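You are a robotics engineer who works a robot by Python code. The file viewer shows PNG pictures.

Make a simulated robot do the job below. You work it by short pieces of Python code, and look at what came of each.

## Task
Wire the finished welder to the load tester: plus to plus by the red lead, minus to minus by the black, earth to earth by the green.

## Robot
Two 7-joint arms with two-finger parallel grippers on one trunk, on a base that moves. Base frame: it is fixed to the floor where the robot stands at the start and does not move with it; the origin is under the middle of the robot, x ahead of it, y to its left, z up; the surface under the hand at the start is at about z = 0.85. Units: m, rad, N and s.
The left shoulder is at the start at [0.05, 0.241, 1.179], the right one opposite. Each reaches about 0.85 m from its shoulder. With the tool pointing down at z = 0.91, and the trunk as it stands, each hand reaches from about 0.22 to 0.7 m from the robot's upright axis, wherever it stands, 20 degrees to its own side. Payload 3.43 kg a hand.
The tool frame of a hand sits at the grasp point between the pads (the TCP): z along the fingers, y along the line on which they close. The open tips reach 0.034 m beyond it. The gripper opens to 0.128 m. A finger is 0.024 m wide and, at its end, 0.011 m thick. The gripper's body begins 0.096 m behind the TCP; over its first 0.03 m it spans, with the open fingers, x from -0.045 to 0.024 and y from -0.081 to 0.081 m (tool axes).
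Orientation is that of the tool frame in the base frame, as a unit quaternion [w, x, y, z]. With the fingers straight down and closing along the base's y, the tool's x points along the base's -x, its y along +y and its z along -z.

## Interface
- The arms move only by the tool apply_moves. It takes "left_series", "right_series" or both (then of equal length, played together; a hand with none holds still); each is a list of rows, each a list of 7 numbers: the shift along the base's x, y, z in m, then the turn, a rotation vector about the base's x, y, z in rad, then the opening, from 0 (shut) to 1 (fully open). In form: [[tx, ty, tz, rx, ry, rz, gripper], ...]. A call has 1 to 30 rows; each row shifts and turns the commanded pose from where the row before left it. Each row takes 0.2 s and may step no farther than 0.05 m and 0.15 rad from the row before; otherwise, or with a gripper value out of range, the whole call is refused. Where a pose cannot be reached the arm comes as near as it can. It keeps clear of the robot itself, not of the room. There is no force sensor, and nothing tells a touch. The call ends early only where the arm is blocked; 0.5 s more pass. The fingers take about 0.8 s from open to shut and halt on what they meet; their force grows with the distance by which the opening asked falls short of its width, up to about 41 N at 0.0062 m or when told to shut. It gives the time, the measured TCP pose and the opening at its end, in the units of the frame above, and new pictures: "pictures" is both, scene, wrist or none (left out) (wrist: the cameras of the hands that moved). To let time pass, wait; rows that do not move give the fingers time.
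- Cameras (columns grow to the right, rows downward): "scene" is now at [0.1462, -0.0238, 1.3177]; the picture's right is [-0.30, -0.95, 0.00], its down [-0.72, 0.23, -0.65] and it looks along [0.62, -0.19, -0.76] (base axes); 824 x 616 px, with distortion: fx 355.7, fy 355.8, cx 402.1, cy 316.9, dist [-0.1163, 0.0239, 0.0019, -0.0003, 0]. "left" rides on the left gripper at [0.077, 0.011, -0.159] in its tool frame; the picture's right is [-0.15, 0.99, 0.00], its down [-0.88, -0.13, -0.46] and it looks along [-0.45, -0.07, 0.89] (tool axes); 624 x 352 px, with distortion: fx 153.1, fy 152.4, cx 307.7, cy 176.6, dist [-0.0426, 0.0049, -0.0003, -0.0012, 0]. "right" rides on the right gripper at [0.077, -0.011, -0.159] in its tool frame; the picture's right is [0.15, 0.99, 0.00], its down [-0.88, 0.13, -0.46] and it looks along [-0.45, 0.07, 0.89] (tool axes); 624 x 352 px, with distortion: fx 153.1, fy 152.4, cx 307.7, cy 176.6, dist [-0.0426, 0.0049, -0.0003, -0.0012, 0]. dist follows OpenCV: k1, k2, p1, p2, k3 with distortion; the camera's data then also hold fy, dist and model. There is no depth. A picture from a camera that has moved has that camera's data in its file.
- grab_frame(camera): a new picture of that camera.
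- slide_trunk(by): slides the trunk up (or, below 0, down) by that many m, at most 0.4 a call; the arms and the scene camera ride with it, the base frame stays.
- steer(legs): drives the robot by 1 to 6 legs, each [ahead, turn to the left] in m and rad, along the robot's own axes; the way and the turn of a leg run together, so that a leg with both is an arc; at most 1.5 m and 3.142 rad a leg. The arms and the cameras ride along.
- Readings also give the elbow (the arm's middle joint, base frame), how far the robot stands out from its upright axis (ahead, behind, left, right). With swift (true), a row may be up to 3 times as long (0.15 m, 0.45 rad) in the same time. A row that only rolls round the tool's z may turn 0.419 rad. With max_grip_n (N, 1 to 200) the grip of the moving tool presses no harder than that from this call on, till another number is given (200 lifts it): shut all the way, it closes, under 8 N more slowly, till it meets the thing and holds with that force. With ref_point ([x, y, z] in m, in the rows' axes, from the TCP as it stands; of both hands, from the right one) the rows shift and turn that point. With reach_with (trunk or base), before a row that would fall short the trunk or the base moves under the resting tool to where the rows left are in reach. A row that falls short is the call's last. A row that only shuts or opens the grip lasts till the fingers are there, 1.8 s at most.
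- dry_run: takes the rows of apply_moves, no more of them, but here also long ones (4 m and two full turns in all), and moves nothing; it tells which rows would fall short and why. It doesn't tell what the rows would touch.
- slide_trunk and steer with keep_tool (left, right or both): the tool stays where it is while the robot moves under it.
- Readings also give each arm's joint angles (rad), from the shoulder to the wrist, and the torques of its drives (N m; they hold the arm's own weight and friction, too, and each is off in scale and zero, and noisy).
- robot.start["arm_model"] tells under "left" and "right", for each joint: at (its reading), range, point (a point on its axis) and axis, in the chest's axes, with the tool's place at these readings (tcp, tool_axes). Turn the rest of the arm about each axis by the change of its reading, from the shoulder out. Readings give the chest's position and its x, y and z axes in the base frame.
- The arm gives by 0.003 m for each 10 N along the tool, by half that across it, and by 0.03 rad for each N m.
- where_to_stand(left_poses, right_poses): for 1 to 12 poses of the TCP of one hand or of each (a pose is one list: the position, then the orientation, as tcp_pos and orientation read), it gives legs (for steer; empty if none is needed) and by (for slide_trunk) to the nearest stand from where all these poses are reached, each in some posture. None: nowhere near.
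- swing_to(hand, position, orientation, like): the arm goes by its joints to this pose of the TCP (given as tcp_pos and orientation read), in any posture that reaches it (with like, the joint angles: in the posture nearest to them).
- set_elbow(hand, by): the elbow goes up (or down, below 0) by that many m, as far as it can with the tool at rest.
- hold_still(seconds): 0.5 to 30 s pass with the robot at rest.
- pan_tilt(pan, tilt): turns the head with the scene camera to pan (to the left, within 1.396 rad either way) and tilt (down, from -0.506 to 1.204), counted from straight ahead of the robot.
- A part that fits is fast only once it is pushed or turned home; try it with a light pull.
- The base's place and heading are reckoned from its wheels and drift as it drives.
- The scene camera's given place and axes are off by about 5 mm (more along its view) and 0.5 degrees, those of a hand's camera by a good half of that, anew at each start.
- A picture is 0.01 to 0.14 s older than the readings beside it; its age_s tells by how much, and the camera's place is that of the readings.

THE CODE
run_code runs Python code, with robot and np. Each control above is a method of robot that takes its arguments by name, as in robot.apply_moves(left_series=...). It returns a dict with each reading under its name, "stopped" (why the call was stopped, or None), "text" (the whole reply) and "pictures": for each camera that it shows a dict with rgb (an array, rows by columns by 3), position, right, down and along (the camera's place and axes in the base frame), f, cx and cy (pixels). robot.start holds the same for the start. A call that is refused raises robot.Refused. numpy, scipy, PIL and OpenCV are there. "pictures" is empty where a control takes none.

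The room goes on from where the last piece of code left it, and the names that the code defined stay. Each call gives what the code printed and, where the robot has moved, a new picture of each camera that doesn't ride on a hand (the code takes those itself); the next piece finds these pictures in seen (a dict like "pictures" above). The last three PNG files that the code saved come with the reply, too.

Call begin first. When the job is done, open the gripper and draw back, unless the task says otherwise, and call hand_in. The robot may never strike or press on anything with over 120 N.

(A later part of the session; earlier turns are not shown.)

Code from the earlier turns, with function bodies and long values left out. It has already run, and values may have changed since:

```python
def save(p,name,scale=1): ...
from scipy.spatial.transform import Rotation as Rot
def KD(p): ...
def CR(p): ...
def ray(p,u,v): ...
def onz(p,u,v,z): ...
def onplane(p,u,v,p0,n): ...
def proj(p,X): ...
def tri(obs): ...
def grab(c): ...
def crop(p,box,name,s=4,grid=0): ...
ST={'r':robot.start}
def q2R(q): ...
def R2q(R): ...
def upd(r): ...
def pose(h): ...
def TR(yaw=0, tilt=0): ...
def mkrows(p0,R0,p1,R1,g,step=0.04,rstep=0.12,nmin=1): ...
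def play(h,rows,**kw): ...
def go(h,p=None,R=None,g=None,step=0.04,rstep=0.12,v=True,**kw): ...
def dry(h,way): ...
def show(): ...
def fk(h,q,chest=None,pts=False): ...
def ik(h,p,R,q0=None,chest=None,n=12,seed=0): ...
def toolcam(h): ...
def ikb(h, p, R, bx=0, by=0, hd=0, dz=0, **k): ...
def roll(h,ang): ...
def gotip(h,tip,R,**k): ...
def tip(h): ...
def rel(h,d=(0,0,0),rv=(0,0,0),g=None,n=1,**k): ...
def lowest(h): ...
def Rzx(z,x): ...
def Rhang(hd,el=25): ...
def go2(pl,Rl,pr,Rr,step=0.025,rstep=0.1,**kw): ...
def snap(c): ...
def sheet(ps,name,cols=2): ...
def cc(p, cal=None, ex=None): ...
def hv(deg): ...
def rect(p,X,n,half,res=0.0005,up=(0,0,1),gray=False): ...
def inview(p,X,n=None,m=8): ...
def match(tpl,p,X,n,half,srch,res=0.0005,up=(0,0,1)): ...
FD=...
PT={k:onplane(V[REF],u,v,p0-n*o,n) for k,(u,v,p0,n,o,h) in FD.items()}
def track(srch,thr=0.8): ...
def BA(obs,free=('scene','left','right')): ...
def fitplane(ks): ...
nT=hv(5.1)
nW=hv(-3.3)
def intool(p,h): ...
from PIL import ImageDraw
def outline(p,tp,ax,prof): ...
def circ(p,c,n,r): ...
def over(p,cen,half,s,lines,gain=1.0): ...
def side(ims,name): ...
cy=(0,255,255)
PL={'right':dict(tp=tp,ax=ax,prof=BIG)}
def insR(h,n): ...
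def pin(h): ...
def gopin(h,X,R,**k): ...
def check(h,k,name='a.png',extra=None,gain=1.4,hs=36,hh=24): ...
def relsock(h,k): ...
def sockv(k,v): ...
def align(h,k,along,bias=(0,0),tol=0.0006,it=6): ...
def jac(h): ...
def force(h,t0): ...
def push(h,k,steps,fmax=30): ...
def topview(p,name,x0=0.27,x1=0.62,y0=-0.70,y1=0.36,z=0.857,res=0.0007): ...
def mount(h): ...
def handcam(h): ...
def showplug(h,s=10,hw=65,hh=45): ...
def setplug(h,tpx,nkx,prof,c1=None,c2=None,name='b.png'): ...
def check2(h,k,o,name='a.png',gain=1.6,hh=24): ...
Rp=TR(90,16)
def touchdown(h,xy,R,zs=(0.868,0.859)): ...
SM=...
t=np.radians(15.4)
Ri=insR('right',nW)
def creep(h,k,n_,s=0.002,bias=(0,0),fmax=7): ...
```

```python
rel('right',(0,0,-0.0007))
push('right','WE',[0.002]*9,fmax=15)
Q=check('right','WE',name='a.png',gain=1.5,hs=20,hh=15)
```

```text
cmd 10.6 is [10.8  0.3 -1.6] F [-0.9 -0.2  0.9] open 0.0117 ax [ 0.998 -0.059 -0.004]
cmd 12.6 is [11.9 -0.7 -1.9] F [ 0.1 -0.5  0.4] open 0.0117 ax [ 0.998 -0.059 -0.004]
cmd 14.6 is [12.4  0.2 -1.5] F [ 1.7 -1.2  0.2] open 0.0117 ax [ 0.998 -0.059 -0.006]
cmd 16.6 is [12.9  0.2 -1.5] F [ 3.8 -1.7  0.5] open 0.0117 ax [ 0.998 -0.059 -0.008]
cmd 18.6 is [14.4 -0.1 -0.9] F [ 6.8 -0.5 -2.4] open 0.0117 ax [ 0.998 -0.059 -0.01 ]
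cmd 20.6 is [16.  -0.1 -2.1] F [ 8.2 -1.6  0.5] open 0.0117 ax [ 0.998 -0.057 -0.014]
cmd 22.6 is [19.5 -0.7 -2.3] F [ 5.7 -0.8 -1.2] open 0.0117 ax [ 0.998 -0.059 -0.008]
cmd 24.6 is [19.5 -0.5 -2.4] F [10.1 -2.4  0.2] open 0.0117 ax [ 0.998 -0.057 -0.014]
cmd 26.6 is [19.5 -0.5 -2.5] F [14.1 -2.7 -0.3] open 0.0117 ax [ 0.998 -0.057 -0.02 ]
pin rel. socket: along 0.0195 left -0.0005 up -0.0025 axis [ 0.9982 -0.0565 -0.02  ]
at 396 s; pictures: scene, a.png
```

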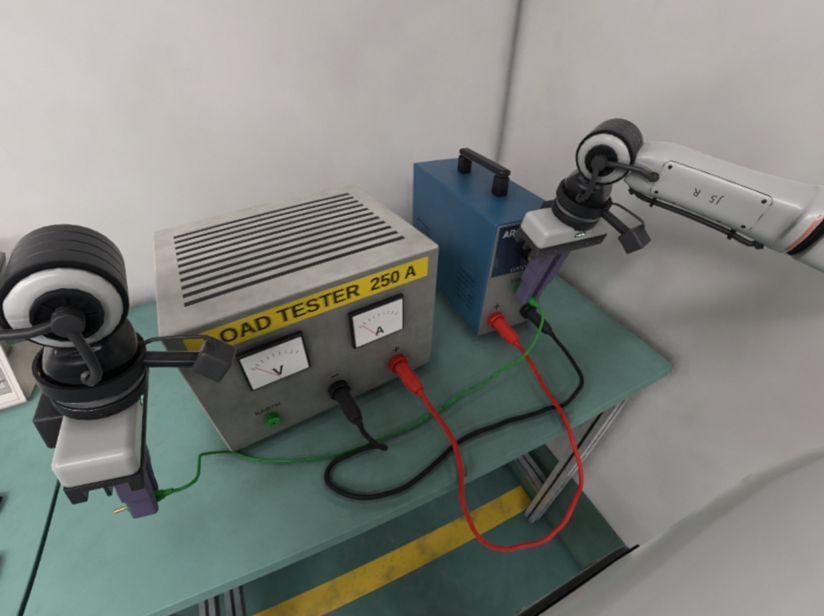

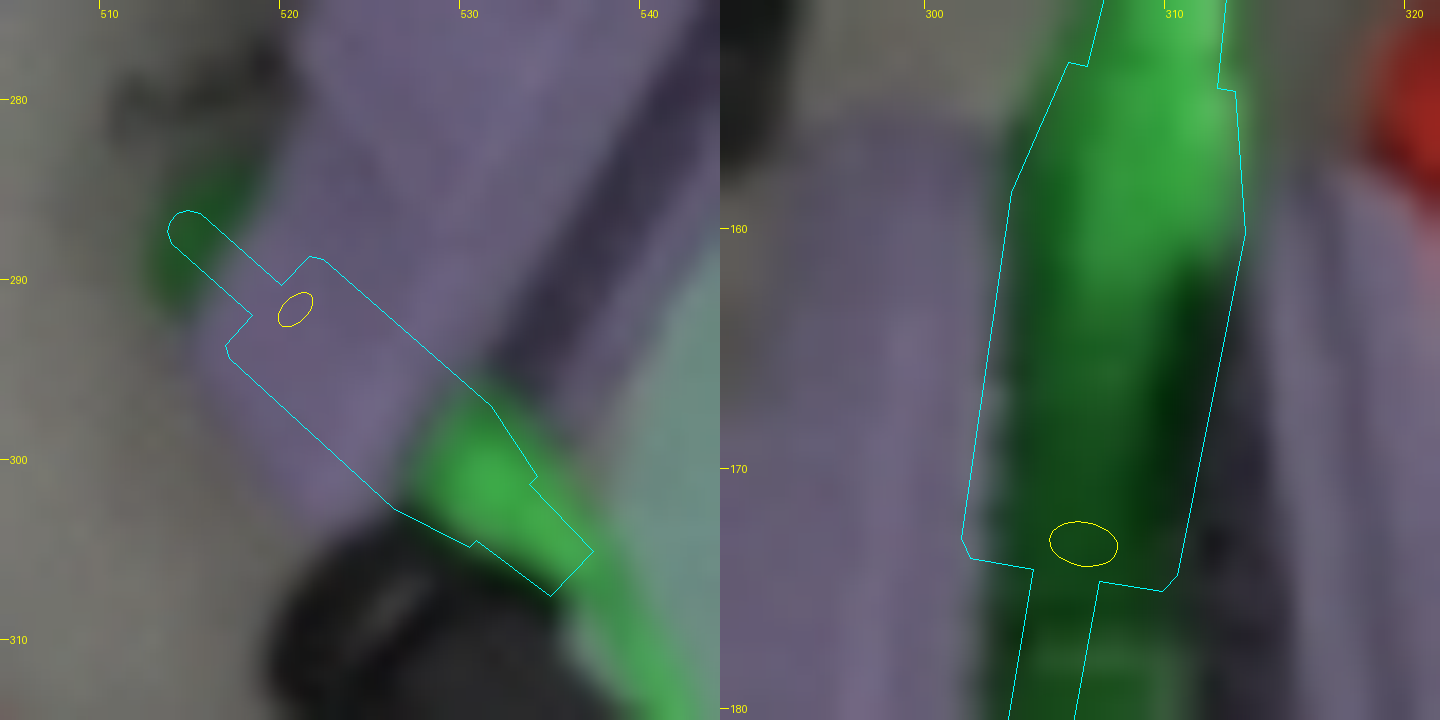

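```python
print('pull');push('right','WE',[-0.004,-0.004,-0.002],fmax=20)
print('back');push('right','WE',[0.004,0.005],fmax=24)
push('right','WE',[-0.005],fmax=24)
rel('right',g=0.22);print(ST['r']['right_opening'])
rel('right',-nW*0.004+np.array([0,0,0.004]))
rel('right',-nW*0.03+np.array([0,0,0.035]),n=4)
go('right',[0.37,-0.45,1.07],TR(-3,18),step=0.02)
go('right',[0.36,-0.53,1.05],TR(-10,22),step=0.02)
upd(robot.hold_still(seconds=0.5))
S8=cc(snap('scene'));R4=cc(snap('right'))
X=PT['WE']+nW*0.0175
side([over(S8,proj(S8,X-nW*0.03)[0],30,12,[(outline(S8,X,nW,SM),cy)],1.4),over(R4,proj(R4,X-nW*0.03)[0],30,12,[(outline(R4,X,nW,SM),cy)],1.6)],'a.png')
```

```text
pull
cmd 15.5 is [19.6 -0.6 -2.3] F [-8.1  2.3 -0.1] open 0.0117 ax [ 0.998 -0.061 -0.01 ]
cmd 11.5 is [19.6 -0.6 -2.2] F [-17.3   2.1   0.6] open 0.0117 ax [ 0.998 -0.059  0.002]
cmd 9.5 is [19.5 -0.6 -2.1] F [-21.1   0.9   2.1] open 0.0117 ax [ 0.998 -0.059  0.006]
force stop
back
cmd 23.5 is [19.5 -0.6 -2.3] F [ 8.2  1.1 -4.2] open 0.0117 ax [ 0.998 -0.059 -0.002]
cmd 28.5 is [19.6 -0.7 -2.4] F [15.4 -1.  -1.2] open 0.0117 ax [ 0.998 -0.061 -0.012]
cmd 14.6 is [19.5 -0.5 -2.3] F [-8.2  1.9  0.5] open 0.0117 ax [ 0.998 -0.057 -0.008]
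0.0277
right at [ 0.3707 -0.4482  1.0706] err [0.0007 0.0018 0.0006] rot err [-0.1103  0.284   0.0813] open 0.0277
right at [ 0.3601 -0.5312  1.0497] err [ 0.0001 -0.0012 -0.0003] rot err [-0.1841 -0.1979  0.037 ] open 0.0277
at 405 s; pictures: scene, a.png
```

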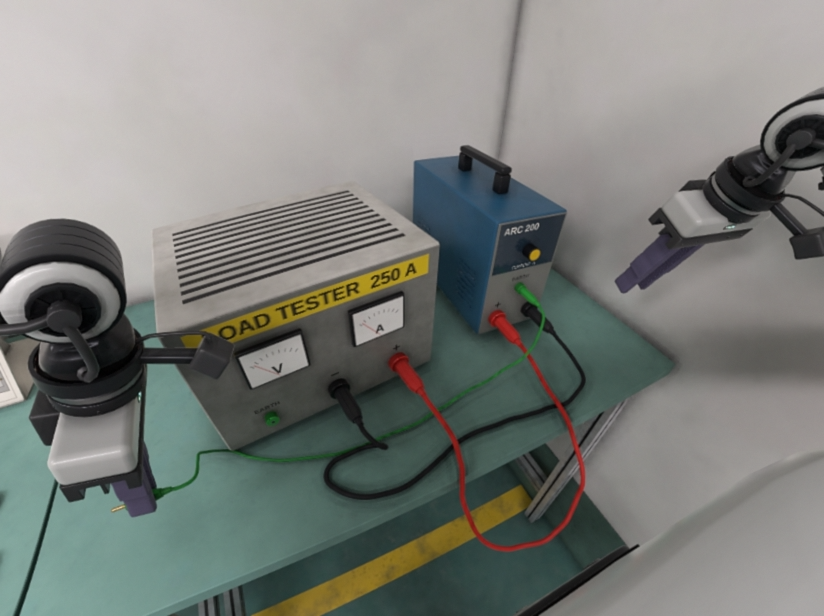

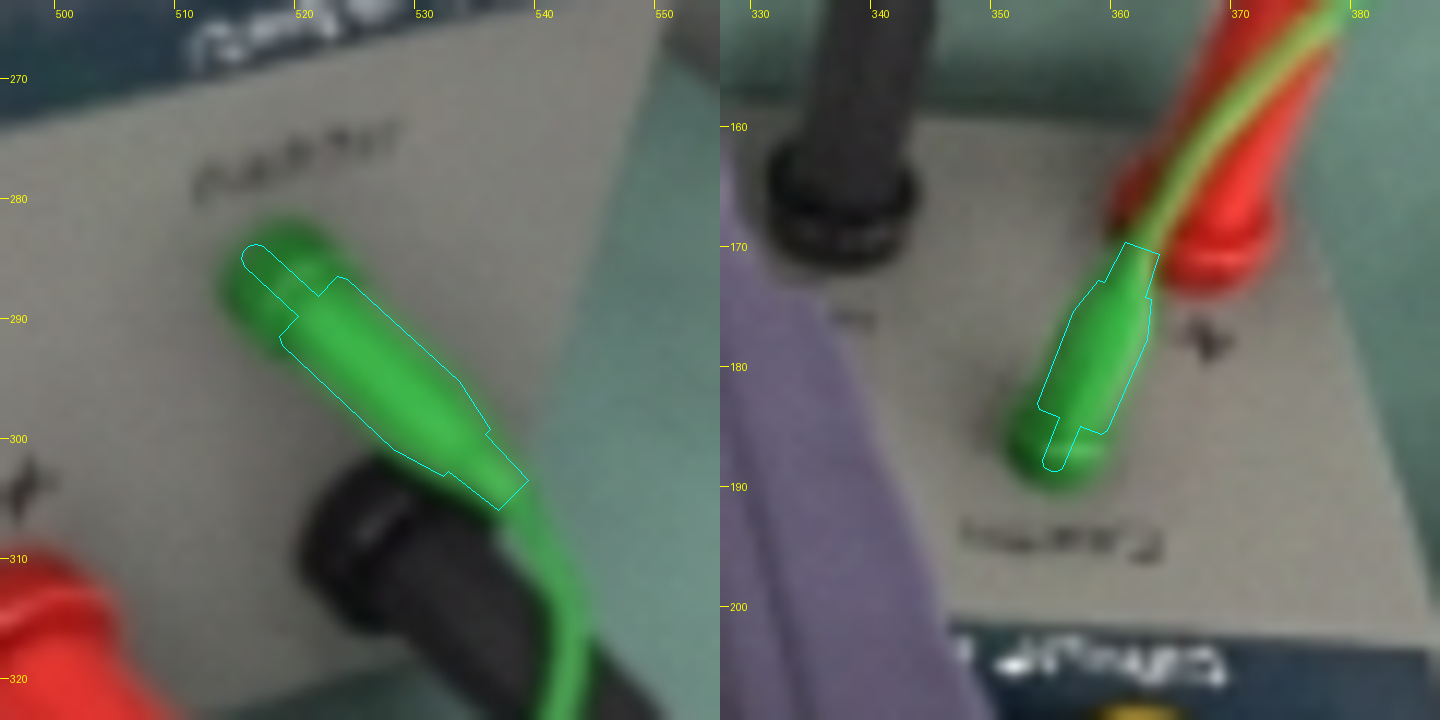

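```python
Rs=Rot.from_euler('y',24,degrees=True).as_matrix()@TR(90,16)
print(dry('left',[([0.35,0.09,1.02],Rs)]))
go('left',[0.35,0.09,1.02],Rs,step=0.015,rstep=0.08)
upd(robot.pan_tilt(pan=0.15,tilt=0.8));upd(robot.hold_still(seconds=0.5))
P1,PR=showplug('left',12,52,38)
```

```text
every row is in reach
left at [0.3479 0.0902 1.0203] err [-0.0021  0.0002  0.0003] rot err [-0.3725  0.0851  0.0002] open 0.0117
[ 0.0239  0.2996 -0.2008]
at 409 s; pictures: scene, a.png
```

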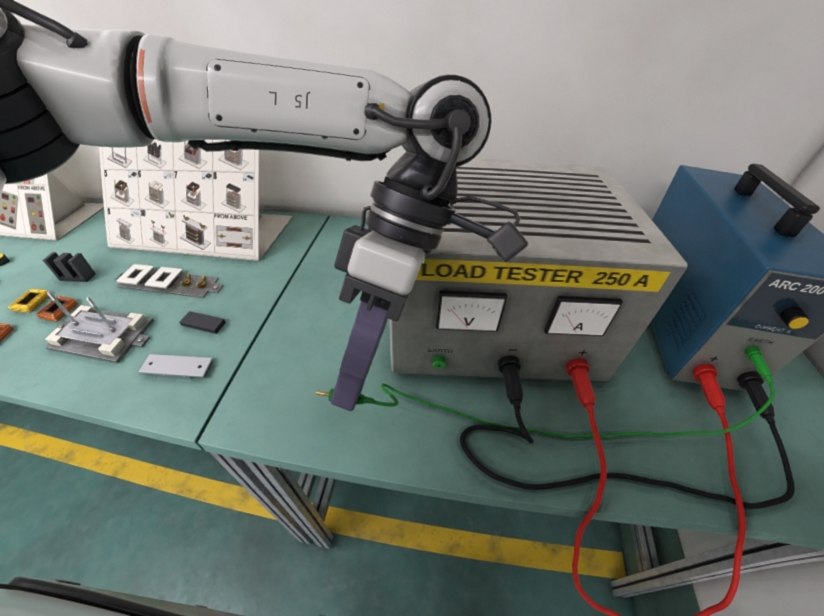

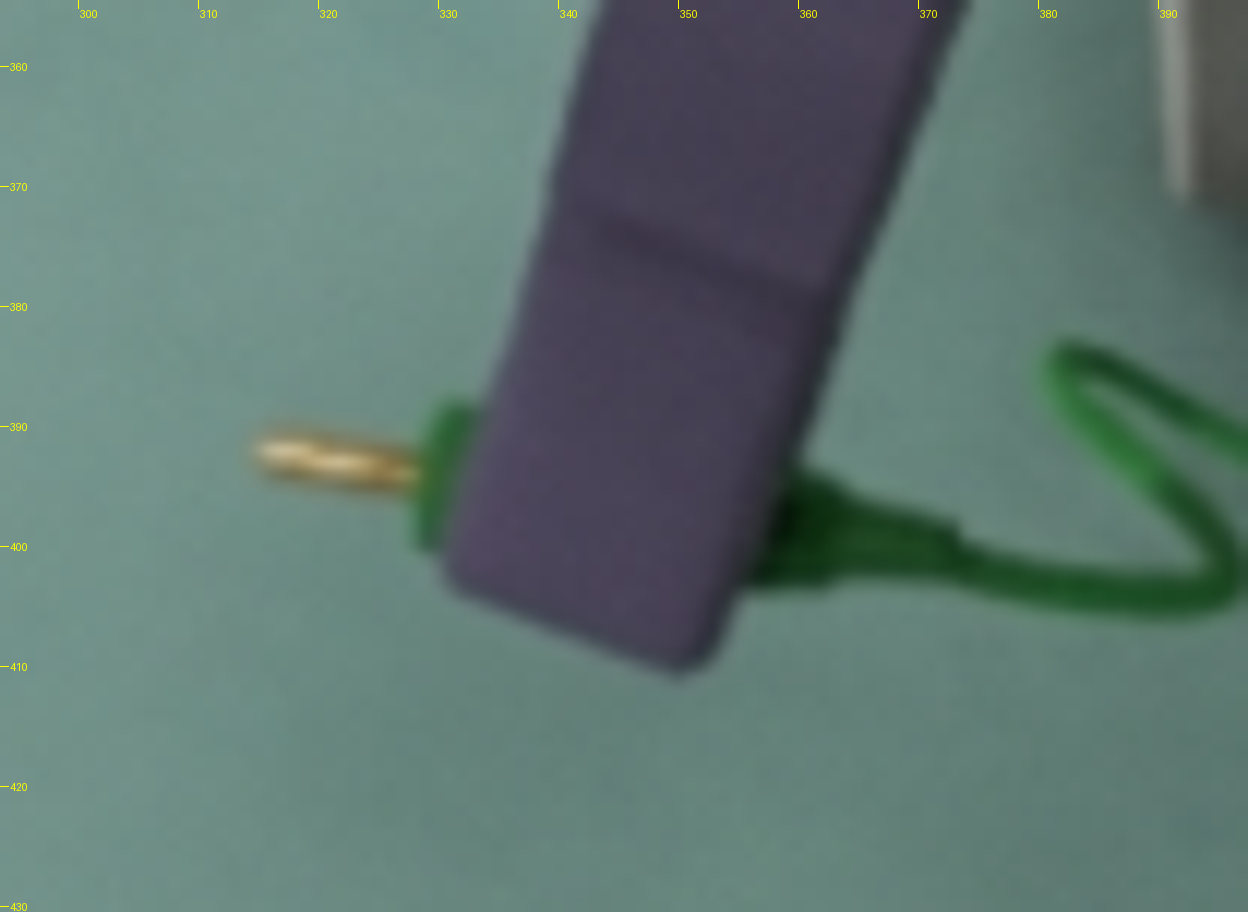

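```python
setplug('left',(314.3,392),(373,400.5),SM,(329.7,403),(351.5,411.7))
PL['left']['tp']=PL['left']['tp']+[0,0.001,0]
Ri=insR('left',nT)
go('left',[0.33,0.06,0.99],TR(45,16),step=0.015,rstep=0.08)
go('left',[0.34,0.01,0.97],TR(5,16),step=0.015,rstep=0.08)
gopin('left',PT['TE']-nT*0.035+[0,0,0.006],Ri,step=0.015)
for p,R in [([0.40,-0.27,1.03],TR(0,40)),([0.40,-0.30,1.03],TR(0,35)),([0.39,-0.30,1.03],TR(0,28))]:
    t=dry('right',[([0.36,-0.45,1.08],TR(-3,25)),(p,R)]);print(t)
    if 'every' in t:
        go('right',[0.36,-0.45,1.08],TR(-3,25),step=0.025);go('right',p,R,step=0.025);break
align('left','TE',-0.009,tol=0.0007,it=4)
upd(robot.hold_still(seconds=0.5))
Q=check2('left','TE','right',gain=1.6,hh=15)
```

```text
finger corners [-0.012   0.0168  0.0332] [0.0114 0.0168 0.0336]
tip [-0.0332  0.      0.0409] corrected [-0.0329  0.      0.0405] len 0.06310457428815451 tilt 15.518929430344693
left at [0.3277 0.06   0.9917] err [-0.0023  0.      0.0017] rot err [ 0.048  -0.1527 -0.1179] open 0.0117
left at [0.3422 0.01   0.9691] err [ 0.0022  0.     -0.0009] rot err [ 0.2379  0.0098 -0.1031] open 0.0117
left at [ 0.3799 -0.0037  0.9404] err [ 0.0005 -0.0008 -0.0009] rot err [-0.0919 -0.1291 -0.1399] open 0.0117
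right hand would fall short: row 2 (row 2: joint 4 at its end (1 is at the shoulder); short by 0.052 m and 0.087 rad; the last pose is in reach with the trunk moved by -0.1 m; with reach_with the robot looks for a place from which the rows are in reach)
every row is in reach
right at [ 0.3604 -0.4498  1.0808] err [0.0004 0.0002 0.0008] rot err [-0.0005  0.0419 -0.1699] open 0.0277
right at [ 0.3994 -0.3011  1.0296] err [-0.0006 -0.0011 -0.0004] rot err [ 0.2531  0.1962 -0.0404] open 0.0277
aligned 3 [-11.192    0.3941  -1.3917]
rel [-11.192    0.3941  -1.2917]
at 421 s; pictures: scene, b.png, a.png
```

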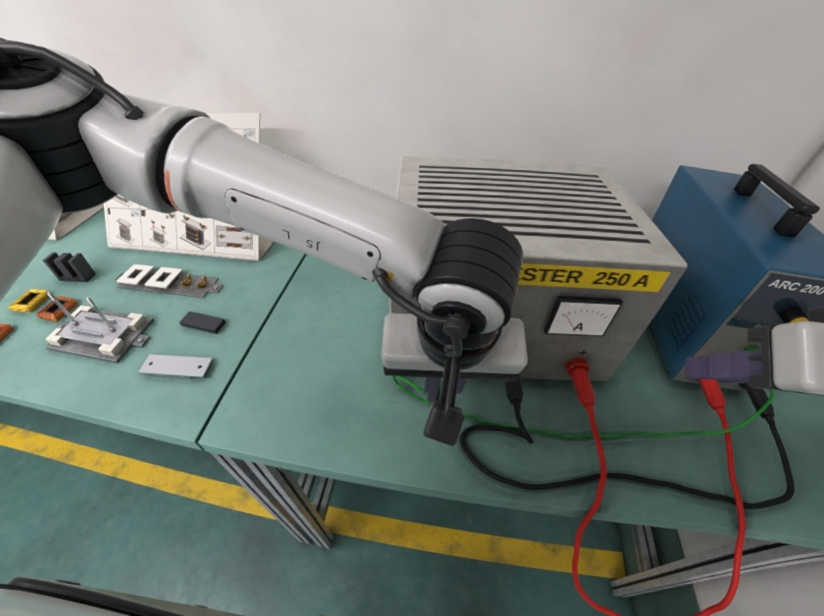

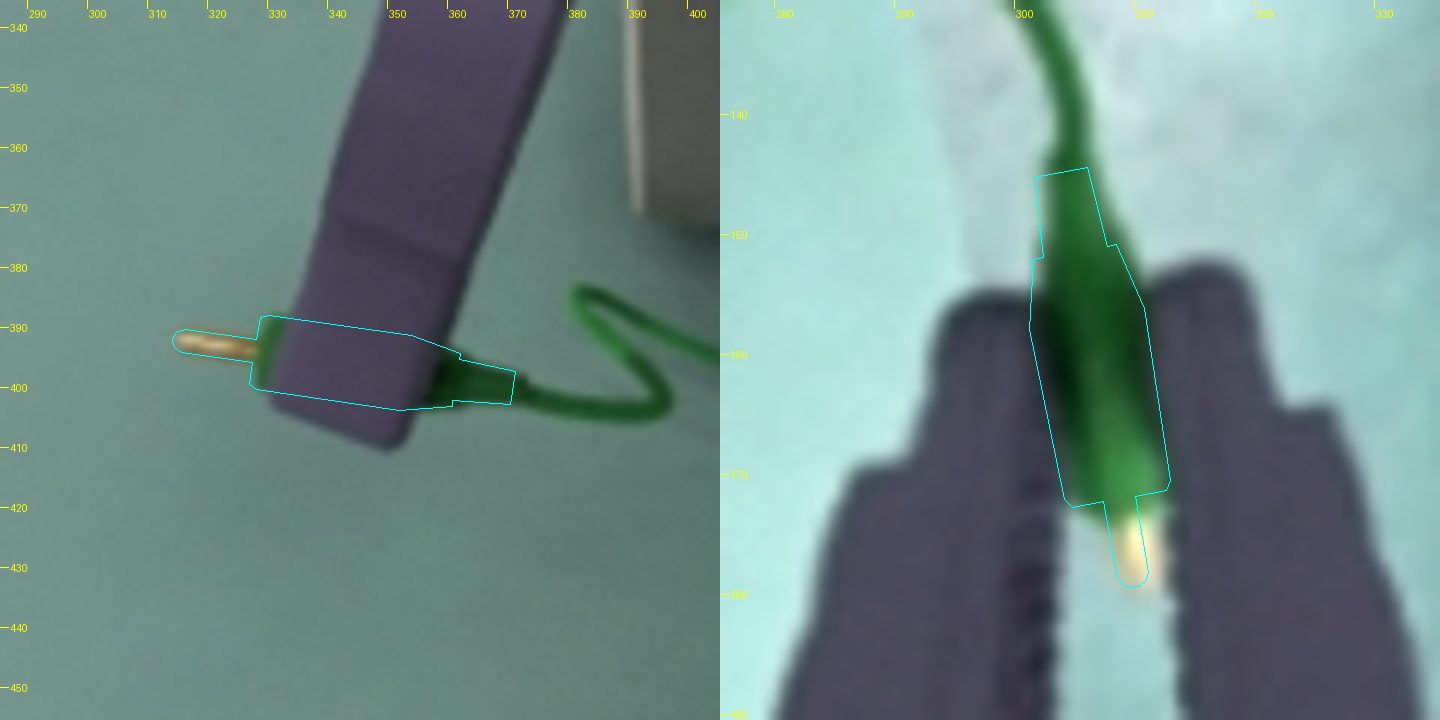

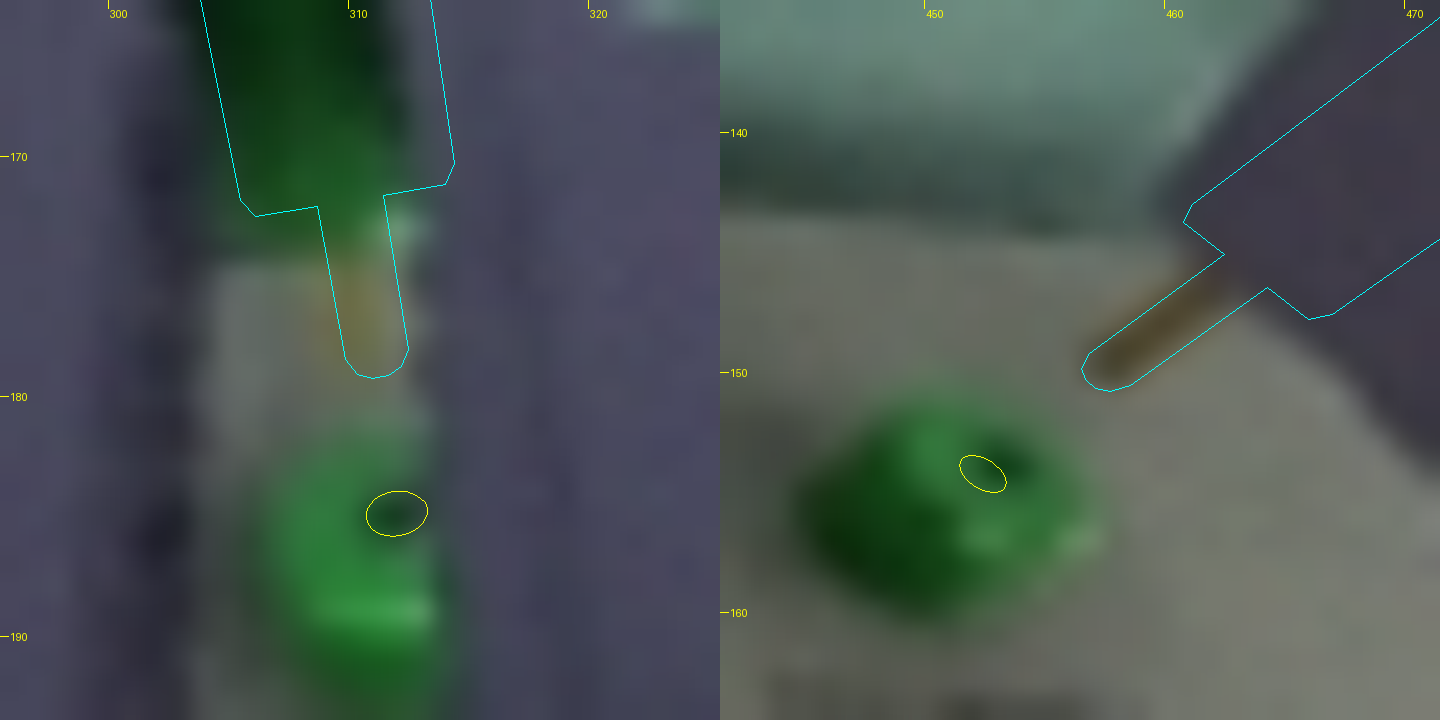

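```python
rel('left',sockv('TE',[0.004,0.0002,0.0007]));print(relsock('left','TE')*1000)
rel('left',sockv('TE',[0.003,0,0]));print(relsock('left','TE')*1000)
Q=check2('left','TE','right',name='b.png',gain=1.6,hh=15)
push('left','TE',[0.002]*6,fmax=7)
Q=check2('left','TE','right',gain=1.6,hh=15)
```

```text
[-8.1974 -0.3528  0.225 ]
[-3.9077 -0.5595  0.4241]
rel [-3.9077 -0.5595  0.4241]
cmd -1.9 is [-1.9  0.2 -0.9] F [ 0.7  0.2 -0.2] open 0.0117 ax [0.996 0.088 0.   ]
cmd 0.1 is [-0.3  0.5 -0.1] F [ 1.2 -0.3 -0.3] open 0.0117 ax [0.996 0.088 0.   ]
cmd 2.1 is [ 1.1 -0.4 -0.7] F [ 1.8 -0.5 -1. ] open 0.0117 ax [0.996 0.086 0.002]
cmd 4.1 is [ 4.   0.1 -1.1] F [ 2.4 -0.5 -1.3] open 0.0117 ax [0.996 0.086 0.   ]
cmd 6.1 is [ 5.6 -0.7  1. ] F [ 2.6  0.3 -2.2] open 0.0117 ax [0.996 0.088 0.002]
cmd 8.1 is [ 6.1  0.8 -0.2] F [ 5.  -1.1 -2.8] open 0.0117 ax [0.996 0.088 0.   ]
rel [ 6.1486  0.7518 -0.1759]
at 425 s; pictures: scene, b.png, a.png
```

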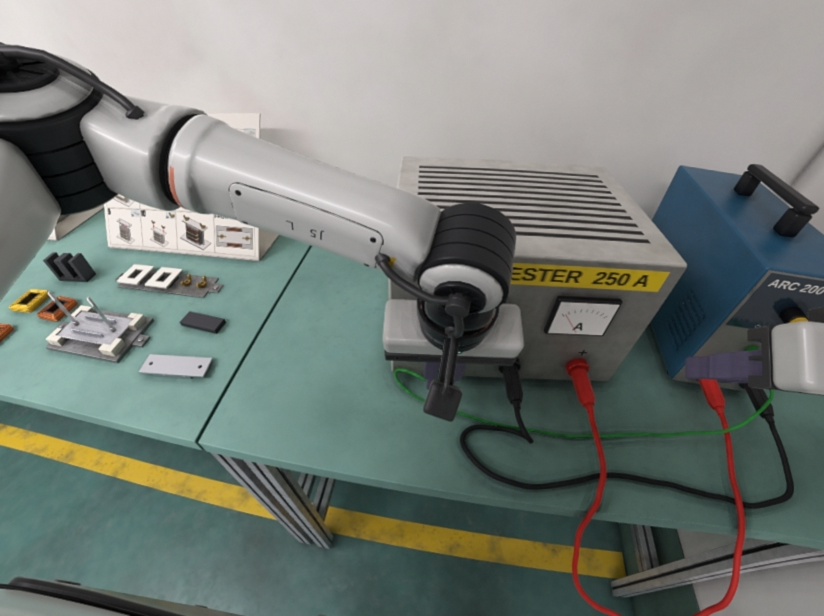

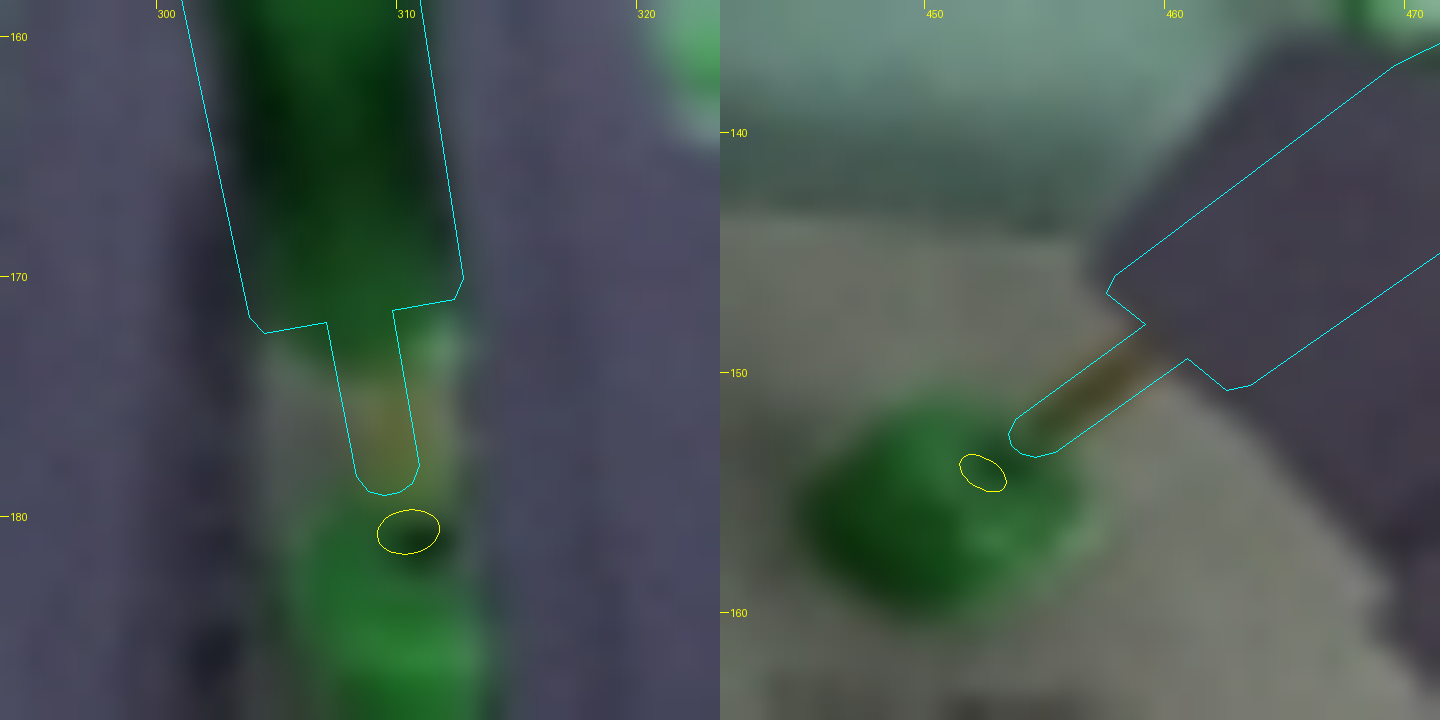

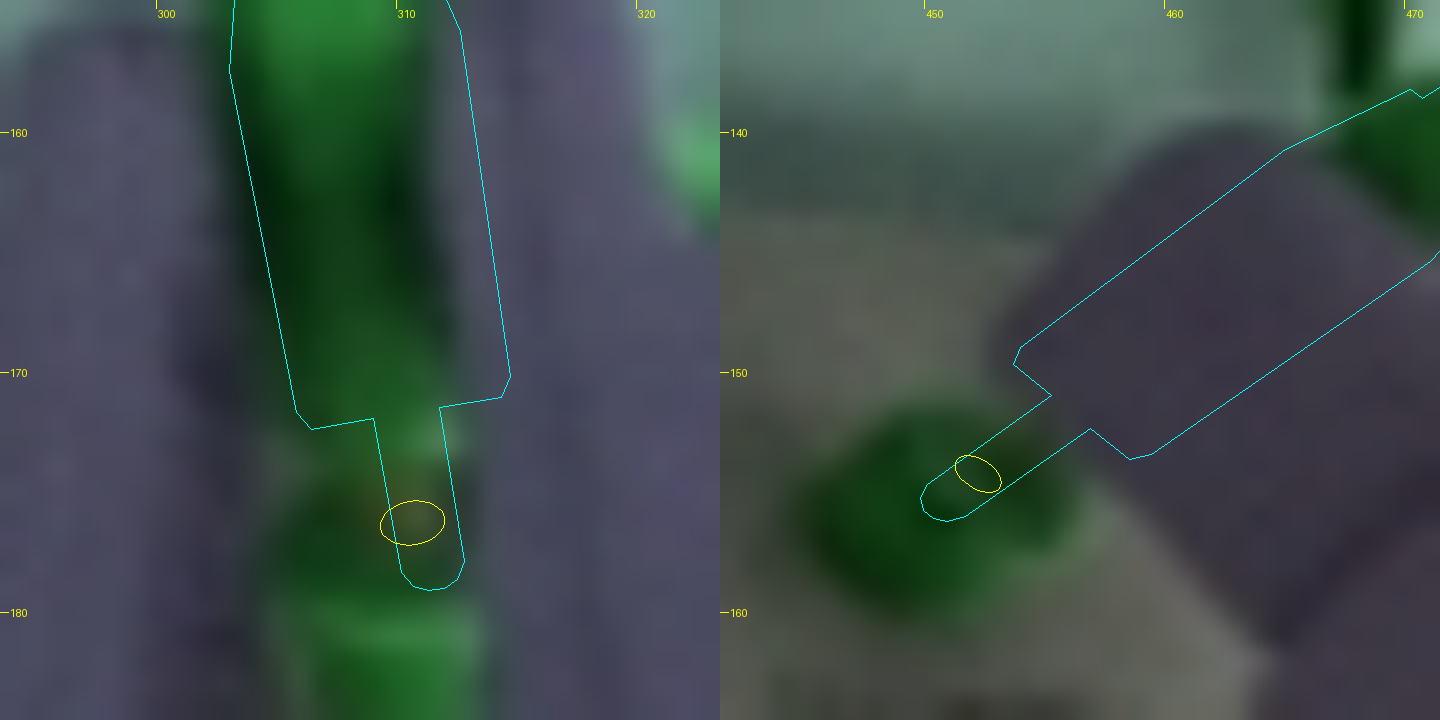

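```python
rel('left',(0,0,0.0006))
push('left','TE',[0.002]*11,fmax=13)
Q=check2('left','TE','right',gain=1.6,hh=15)
```

```text
cmd 8.2 is [9.6 0.7 0.3] F [-0.8 -0.6 -1.2] open 0.0117 ax [ 0.996  0.088 -0.002]
cmd 10.2 is [10.7  0.7 -0.9] F [ 1.  -0.9 -1.5] open 0.0117 ax [ 0.996  0.086 -0.004]
cmd 12.2 is [10.6  0.8 -0.4] F [ 2.7 -1.5 -3.3] open 0.0117 ax [ 0.996  0.086 -0.002]
cmd 14.2 is [12.4  0.6  0.7] F [ 5.5 -0.9 -1.9] open 0.0117 ax [ 0.996  0.086 -0.01 ]
cmd 16.2 is [12.9  1.   0.2] F [ 7.6 -3.  -2.8] open 0.0117 ax [ 0.996  0.087 -0.01 ]
cmd 18.2 is [15.3 -0.9  1.1] F [ 4.9 -2.8 -3.3] open 0.0117 ax [ 0.996  0.088 -0.006]
cmd 20.2 is [16.5  1.3 -0. ] F [ 7.2 -1.9 -4.3] open 0.0117 ax [ 0.996  0.087 -0.006]
cmd 22.2 is [16.5  1.2 -0.2] F [10.4 -2.1 -4.4] open 0.0117 ax [ 0.996  0.086 -0.012]
cmd 24.2 is [16.5  1.2 -0.1] F [13.5 -1.5 -4.4] open 0.0117 ax [ 0.996  0.086 -0.014]
force stop
rel [16.5078  1.1658 -0.0775]
at 430 s; pictures: scene, a.png
```

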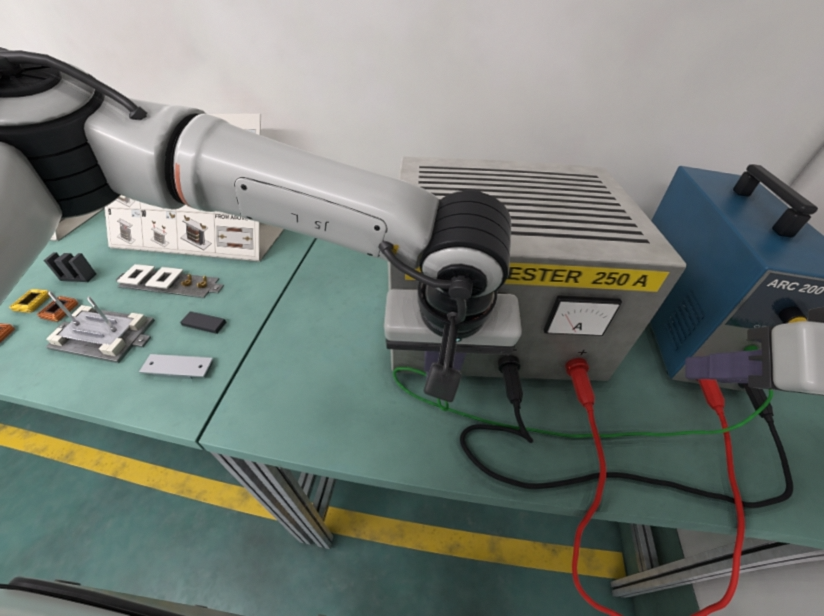

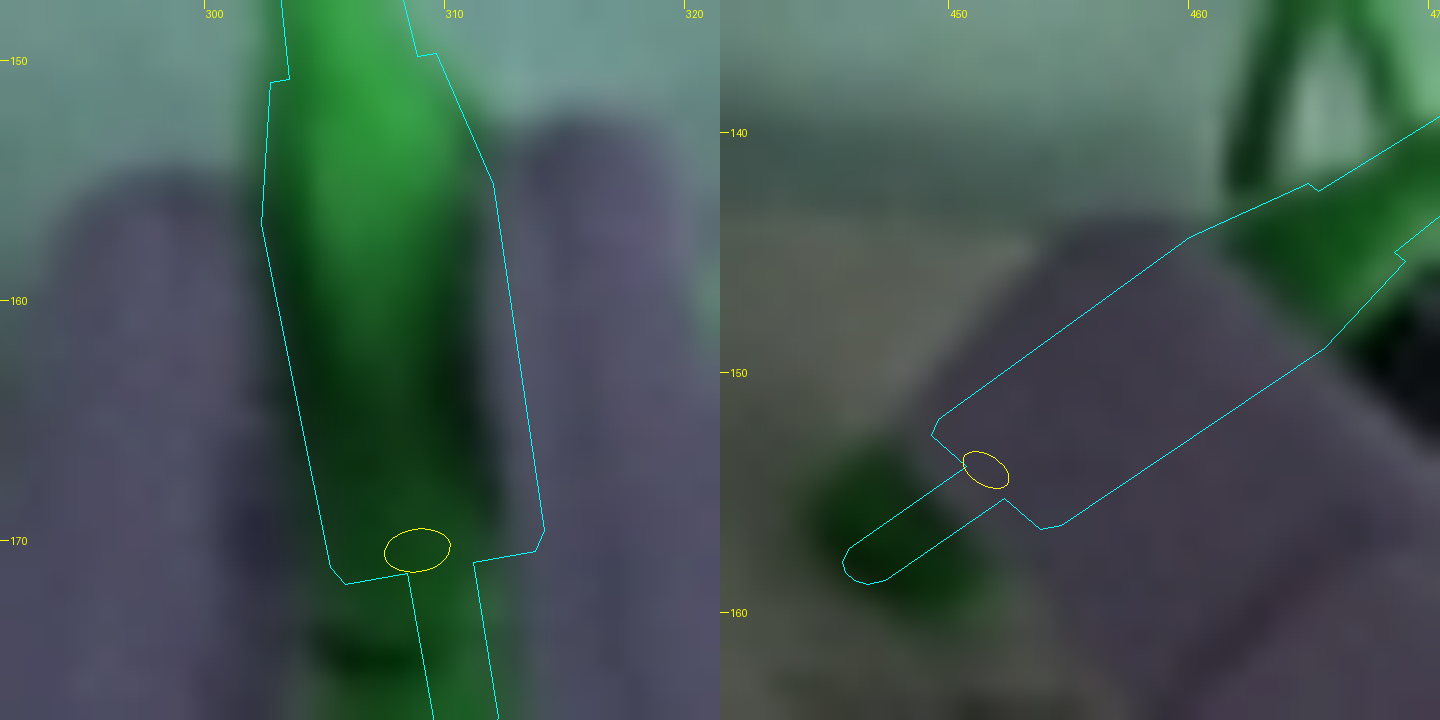

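```python
push('left','TE',[0.002],fmax=20)
print('pull');push('left','TE',[-0.005,-0.005,-0.003,-0.002],fmax=22)
print('back');push('left','TE',[0.005,0.006],fmax=24)
push('left','TE',[-0.005],fmax=24)
rel('left',g=0.22);print(ST['r']['left_opening'])
p,R=pose('left');rel('left',-R[:,2]*0.07-nT*0.005,n=5)
go('left',[0.37,0.12,1.06],TR(10,22),step=0.02)
go('left',[0.38,0.25,1.04],TR(0,30),step=0.02)
go('right',[0.37,-0.30,1.10],TR(0,25),step=0.02)
go('right',[0.35,-0.53,1.08],TR(-10,22),step=0.02)
upd(robot.pan_tilt(pan=-0.35,tilt=0.78));upd(robot.hold_still(seconds=2))
S9=cc(snap('scene'));L9=cc(snap('left'));R9=cc(snap('right'))
crop(S9,(230,230,680,560),'a.png',3)
save(L9,'b.png',2);save(R9,'c.png',2)
```

```text
cmd 18.5 is [16.4  1.2 -0.2] F [ 3.5 -2.9 -1.1] open 0.0117 ax [ 0.996  0.087 -0.02 ]
pull
cmd 11.4 is [16.4  1.1 -0.2] F [-8.6  1.4  2.5] open 0.0117 ax [ 0.996  0.087 -0.014]
cmd 6.4 is [16.5  1.  -0.1] F [-15.2   3.6   3.8] open 0.0117 ax [ 0.996  0.086 -0.004]
cmd 3.4 is [16.5  1.2 -0. ] F [-21.2   3.7   3.7] open 0.0117 ax [0.996 0.088 0.004]
cmd 1.4 is [16.4  1.3 -0. ] F [-25.5   3.7   6. ] open 0.0117 ax [0.996 0.09  0.006]
force stop
back
cmd 21.4 is [16.4  1.1 -0. ] F [ 7.5 -0.1 -1.9] open 0.0117 ax [ 0.996  0.086 -0.004]
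cmd 27.4 is [16.5  1.1 -0.1] F [18.1 -3.5 -4.4] open 0.0117 ax [ 0.996  0.088 -0.014]
cmd 11.5 is [16.4  1.2 -0.2] F [-7.6  2.8  1.2] open 0.0117 ax [ 0.996  0.088 -0.012]
0.0276
left at [0.3685 0.1211 1.06  ] err [-0.0015  0.0011  0.    ] rot err [-0.1227  0.2269  0.1512] open 0.0276
left at [0.3837 0.2479 1.0425] err [ 0.0037 -0.0021  0.0025] rot err [0.1107 0.2036 0.0297] open 0.0276
right at [ 0.3699 -0.2987  1.102 ] err [-0.0001  0.0013  0.002 ] rot err [ 0.1367 -0.07   -0.0871] open 0.0277
right at [ 0.3497 -0.5303  1.0797] err [-0.0003 -0.0003 -0.0003] rot err [0.1376 0.3603 0.4387] open 0.0277
at 447 s; pictures: scene, a.png, b.png, c.png
```

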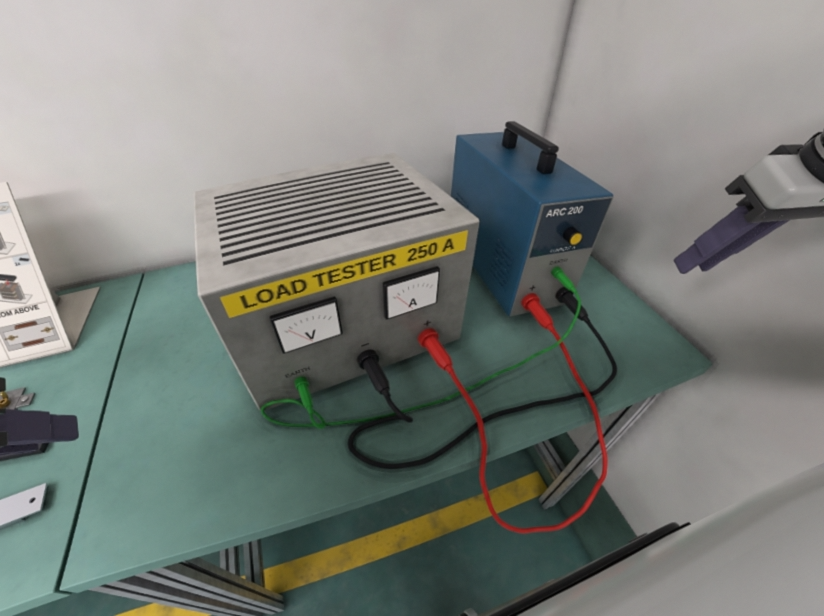

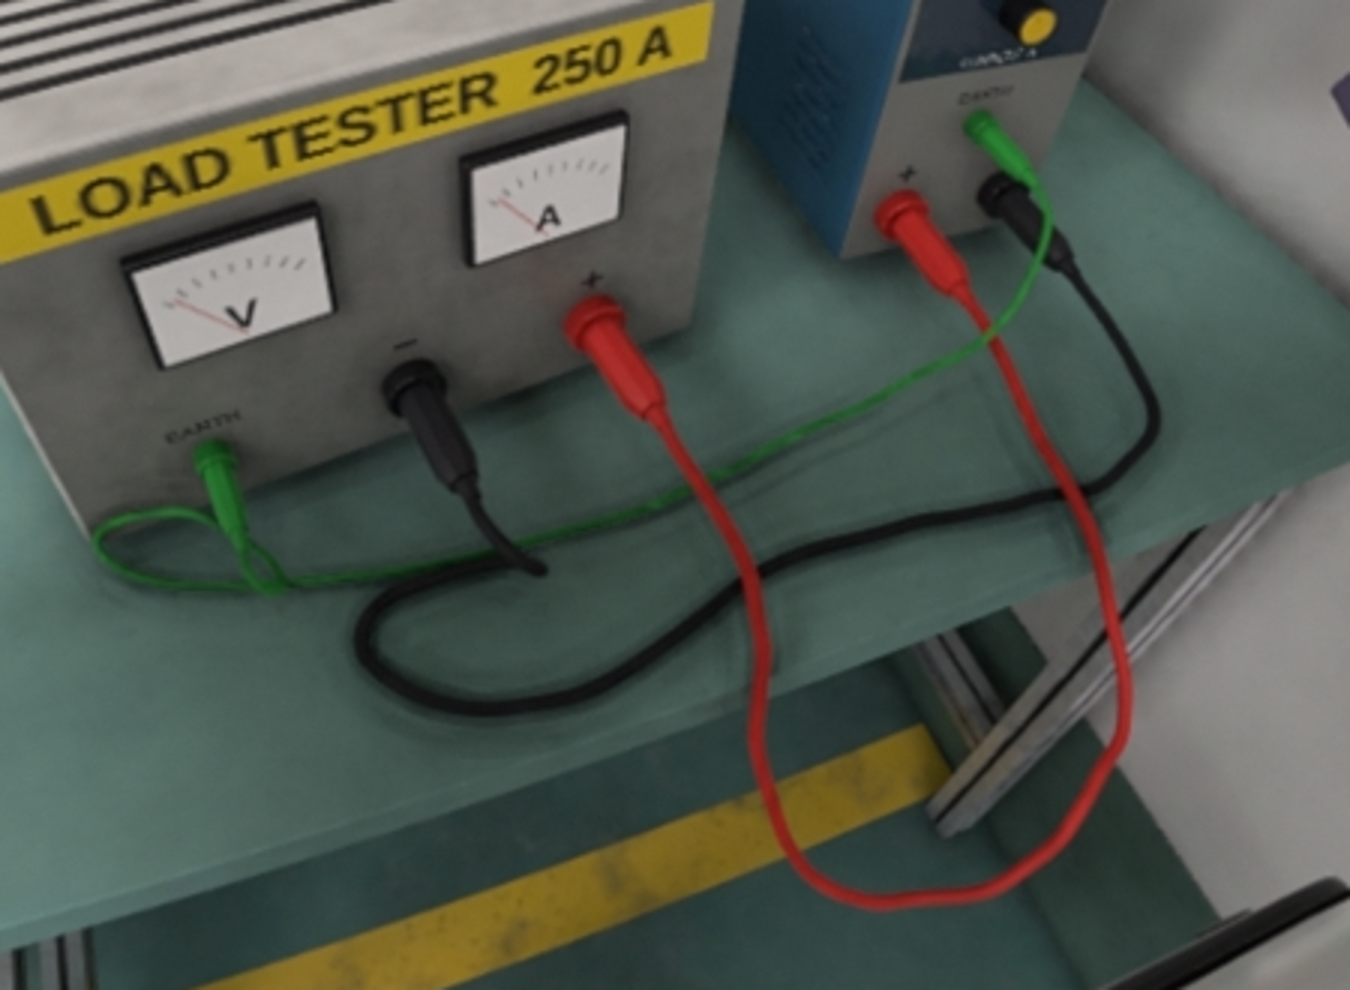

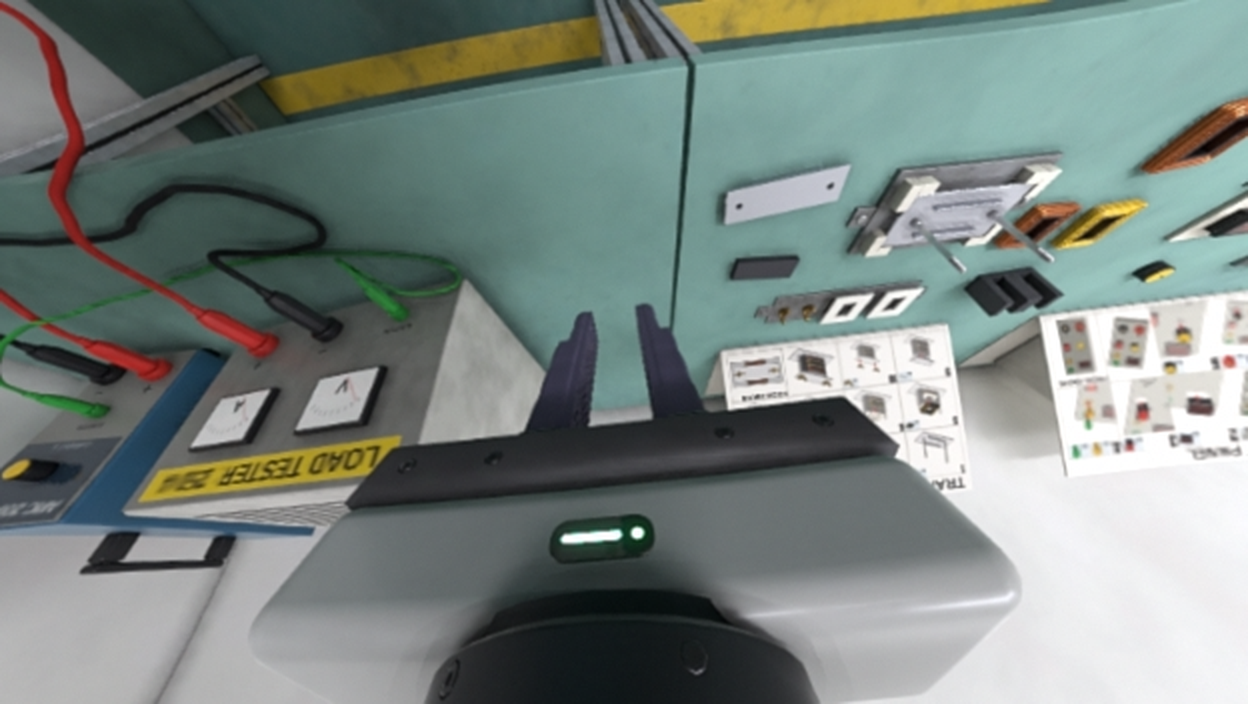

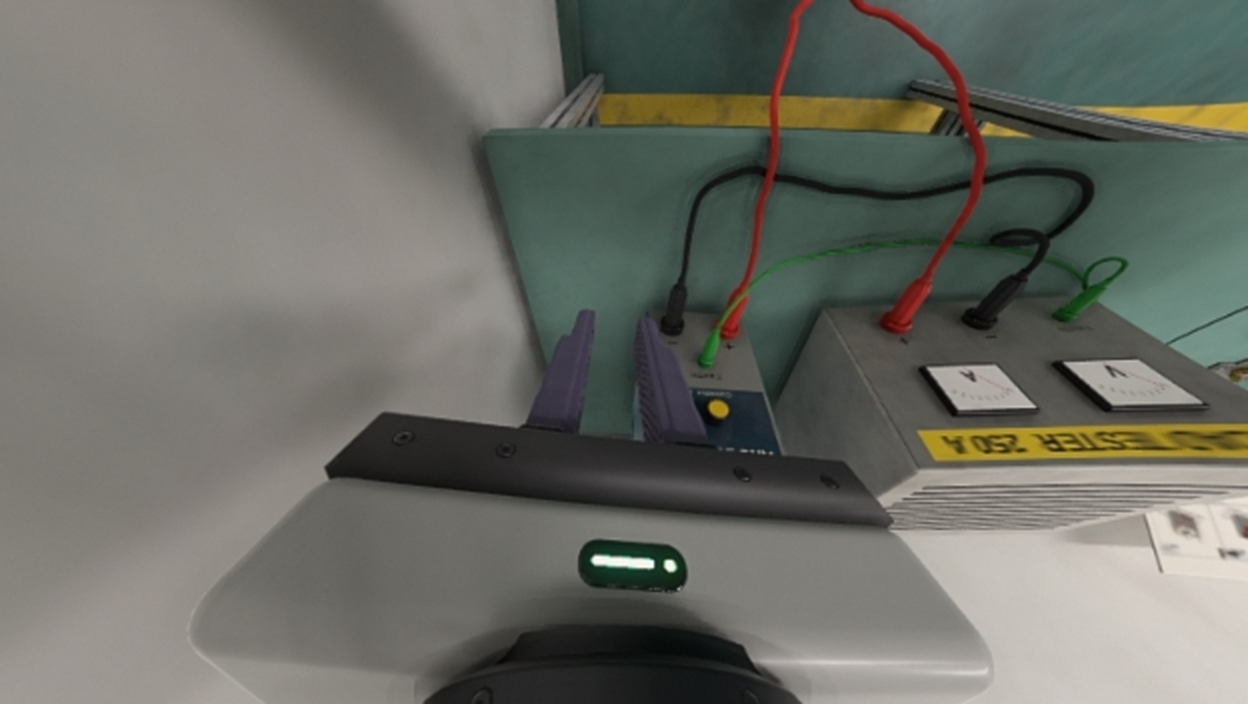

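```python
def seat(q,ks,name,half=17,s=14,gain=1.7):
    ims=[]
    for k in ks:
        n=FD[k][3];im=over(q,proj(q,PT[k]-n*0.012)[0],half,s,[],gain);ImageDraw.Draw(im).text((200,460),k,fill=(255,255,0));ims.append(im)
    side(ims,name)
way=[([0.37,-0.53,1.06],TR(-90,0)),([0.405,-0.535,1.0],TR(-90,0))]
t=dry('right',way);print(t)
if 'every' in t:
    for p,R in way: go('right',p,R,step=0.02)
    upd(robot.hold_still(seconds=0.5));Rv=cc(snap('right'));seat(Rv,['W-','W+','WE'],'a.png')
way=[([0.36,0.12,1.06],TR(90,0)),([0.375,0.0,1.02],TR(90,0))]
t=dry('left',way);print(t)
if 'every' in t:
    for p,R in way: go('left',p,R,step=0.02)
    upd(robot.hold_still(seconds=0.5));Lv=cc(snap('left'));seat(Lv,['T-','T+','TE'],'b.png')
```

```text
every row is in reach
right at [ 0.3721 -0.5303  1.059 ] err [ 0.0021 -0.0003 -0.001 ] rot err [-0.      0.3242 -0.3242] open 0.0277
right at [ 0.4026 -0.537   0.9991] err [-0.0024 -0.002  -0.0009] rot err [-0.162   0.162  -0.2429] open 0.0277
every row is in reach
left at [0.3561 0.1199 1.0562] err [-0.0039 -0.0001 -0.0038] rot err [0.5669 0.081  0.081 ] open 0.0276
left at [0.3761 0.0004 1.0189] err [ 0.0011  0.0004 -0.0011] rot err [-0.2431  0.081  -0.1621] open 0.0276
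at 457 s; pictures: scene, a.png, b.png
```

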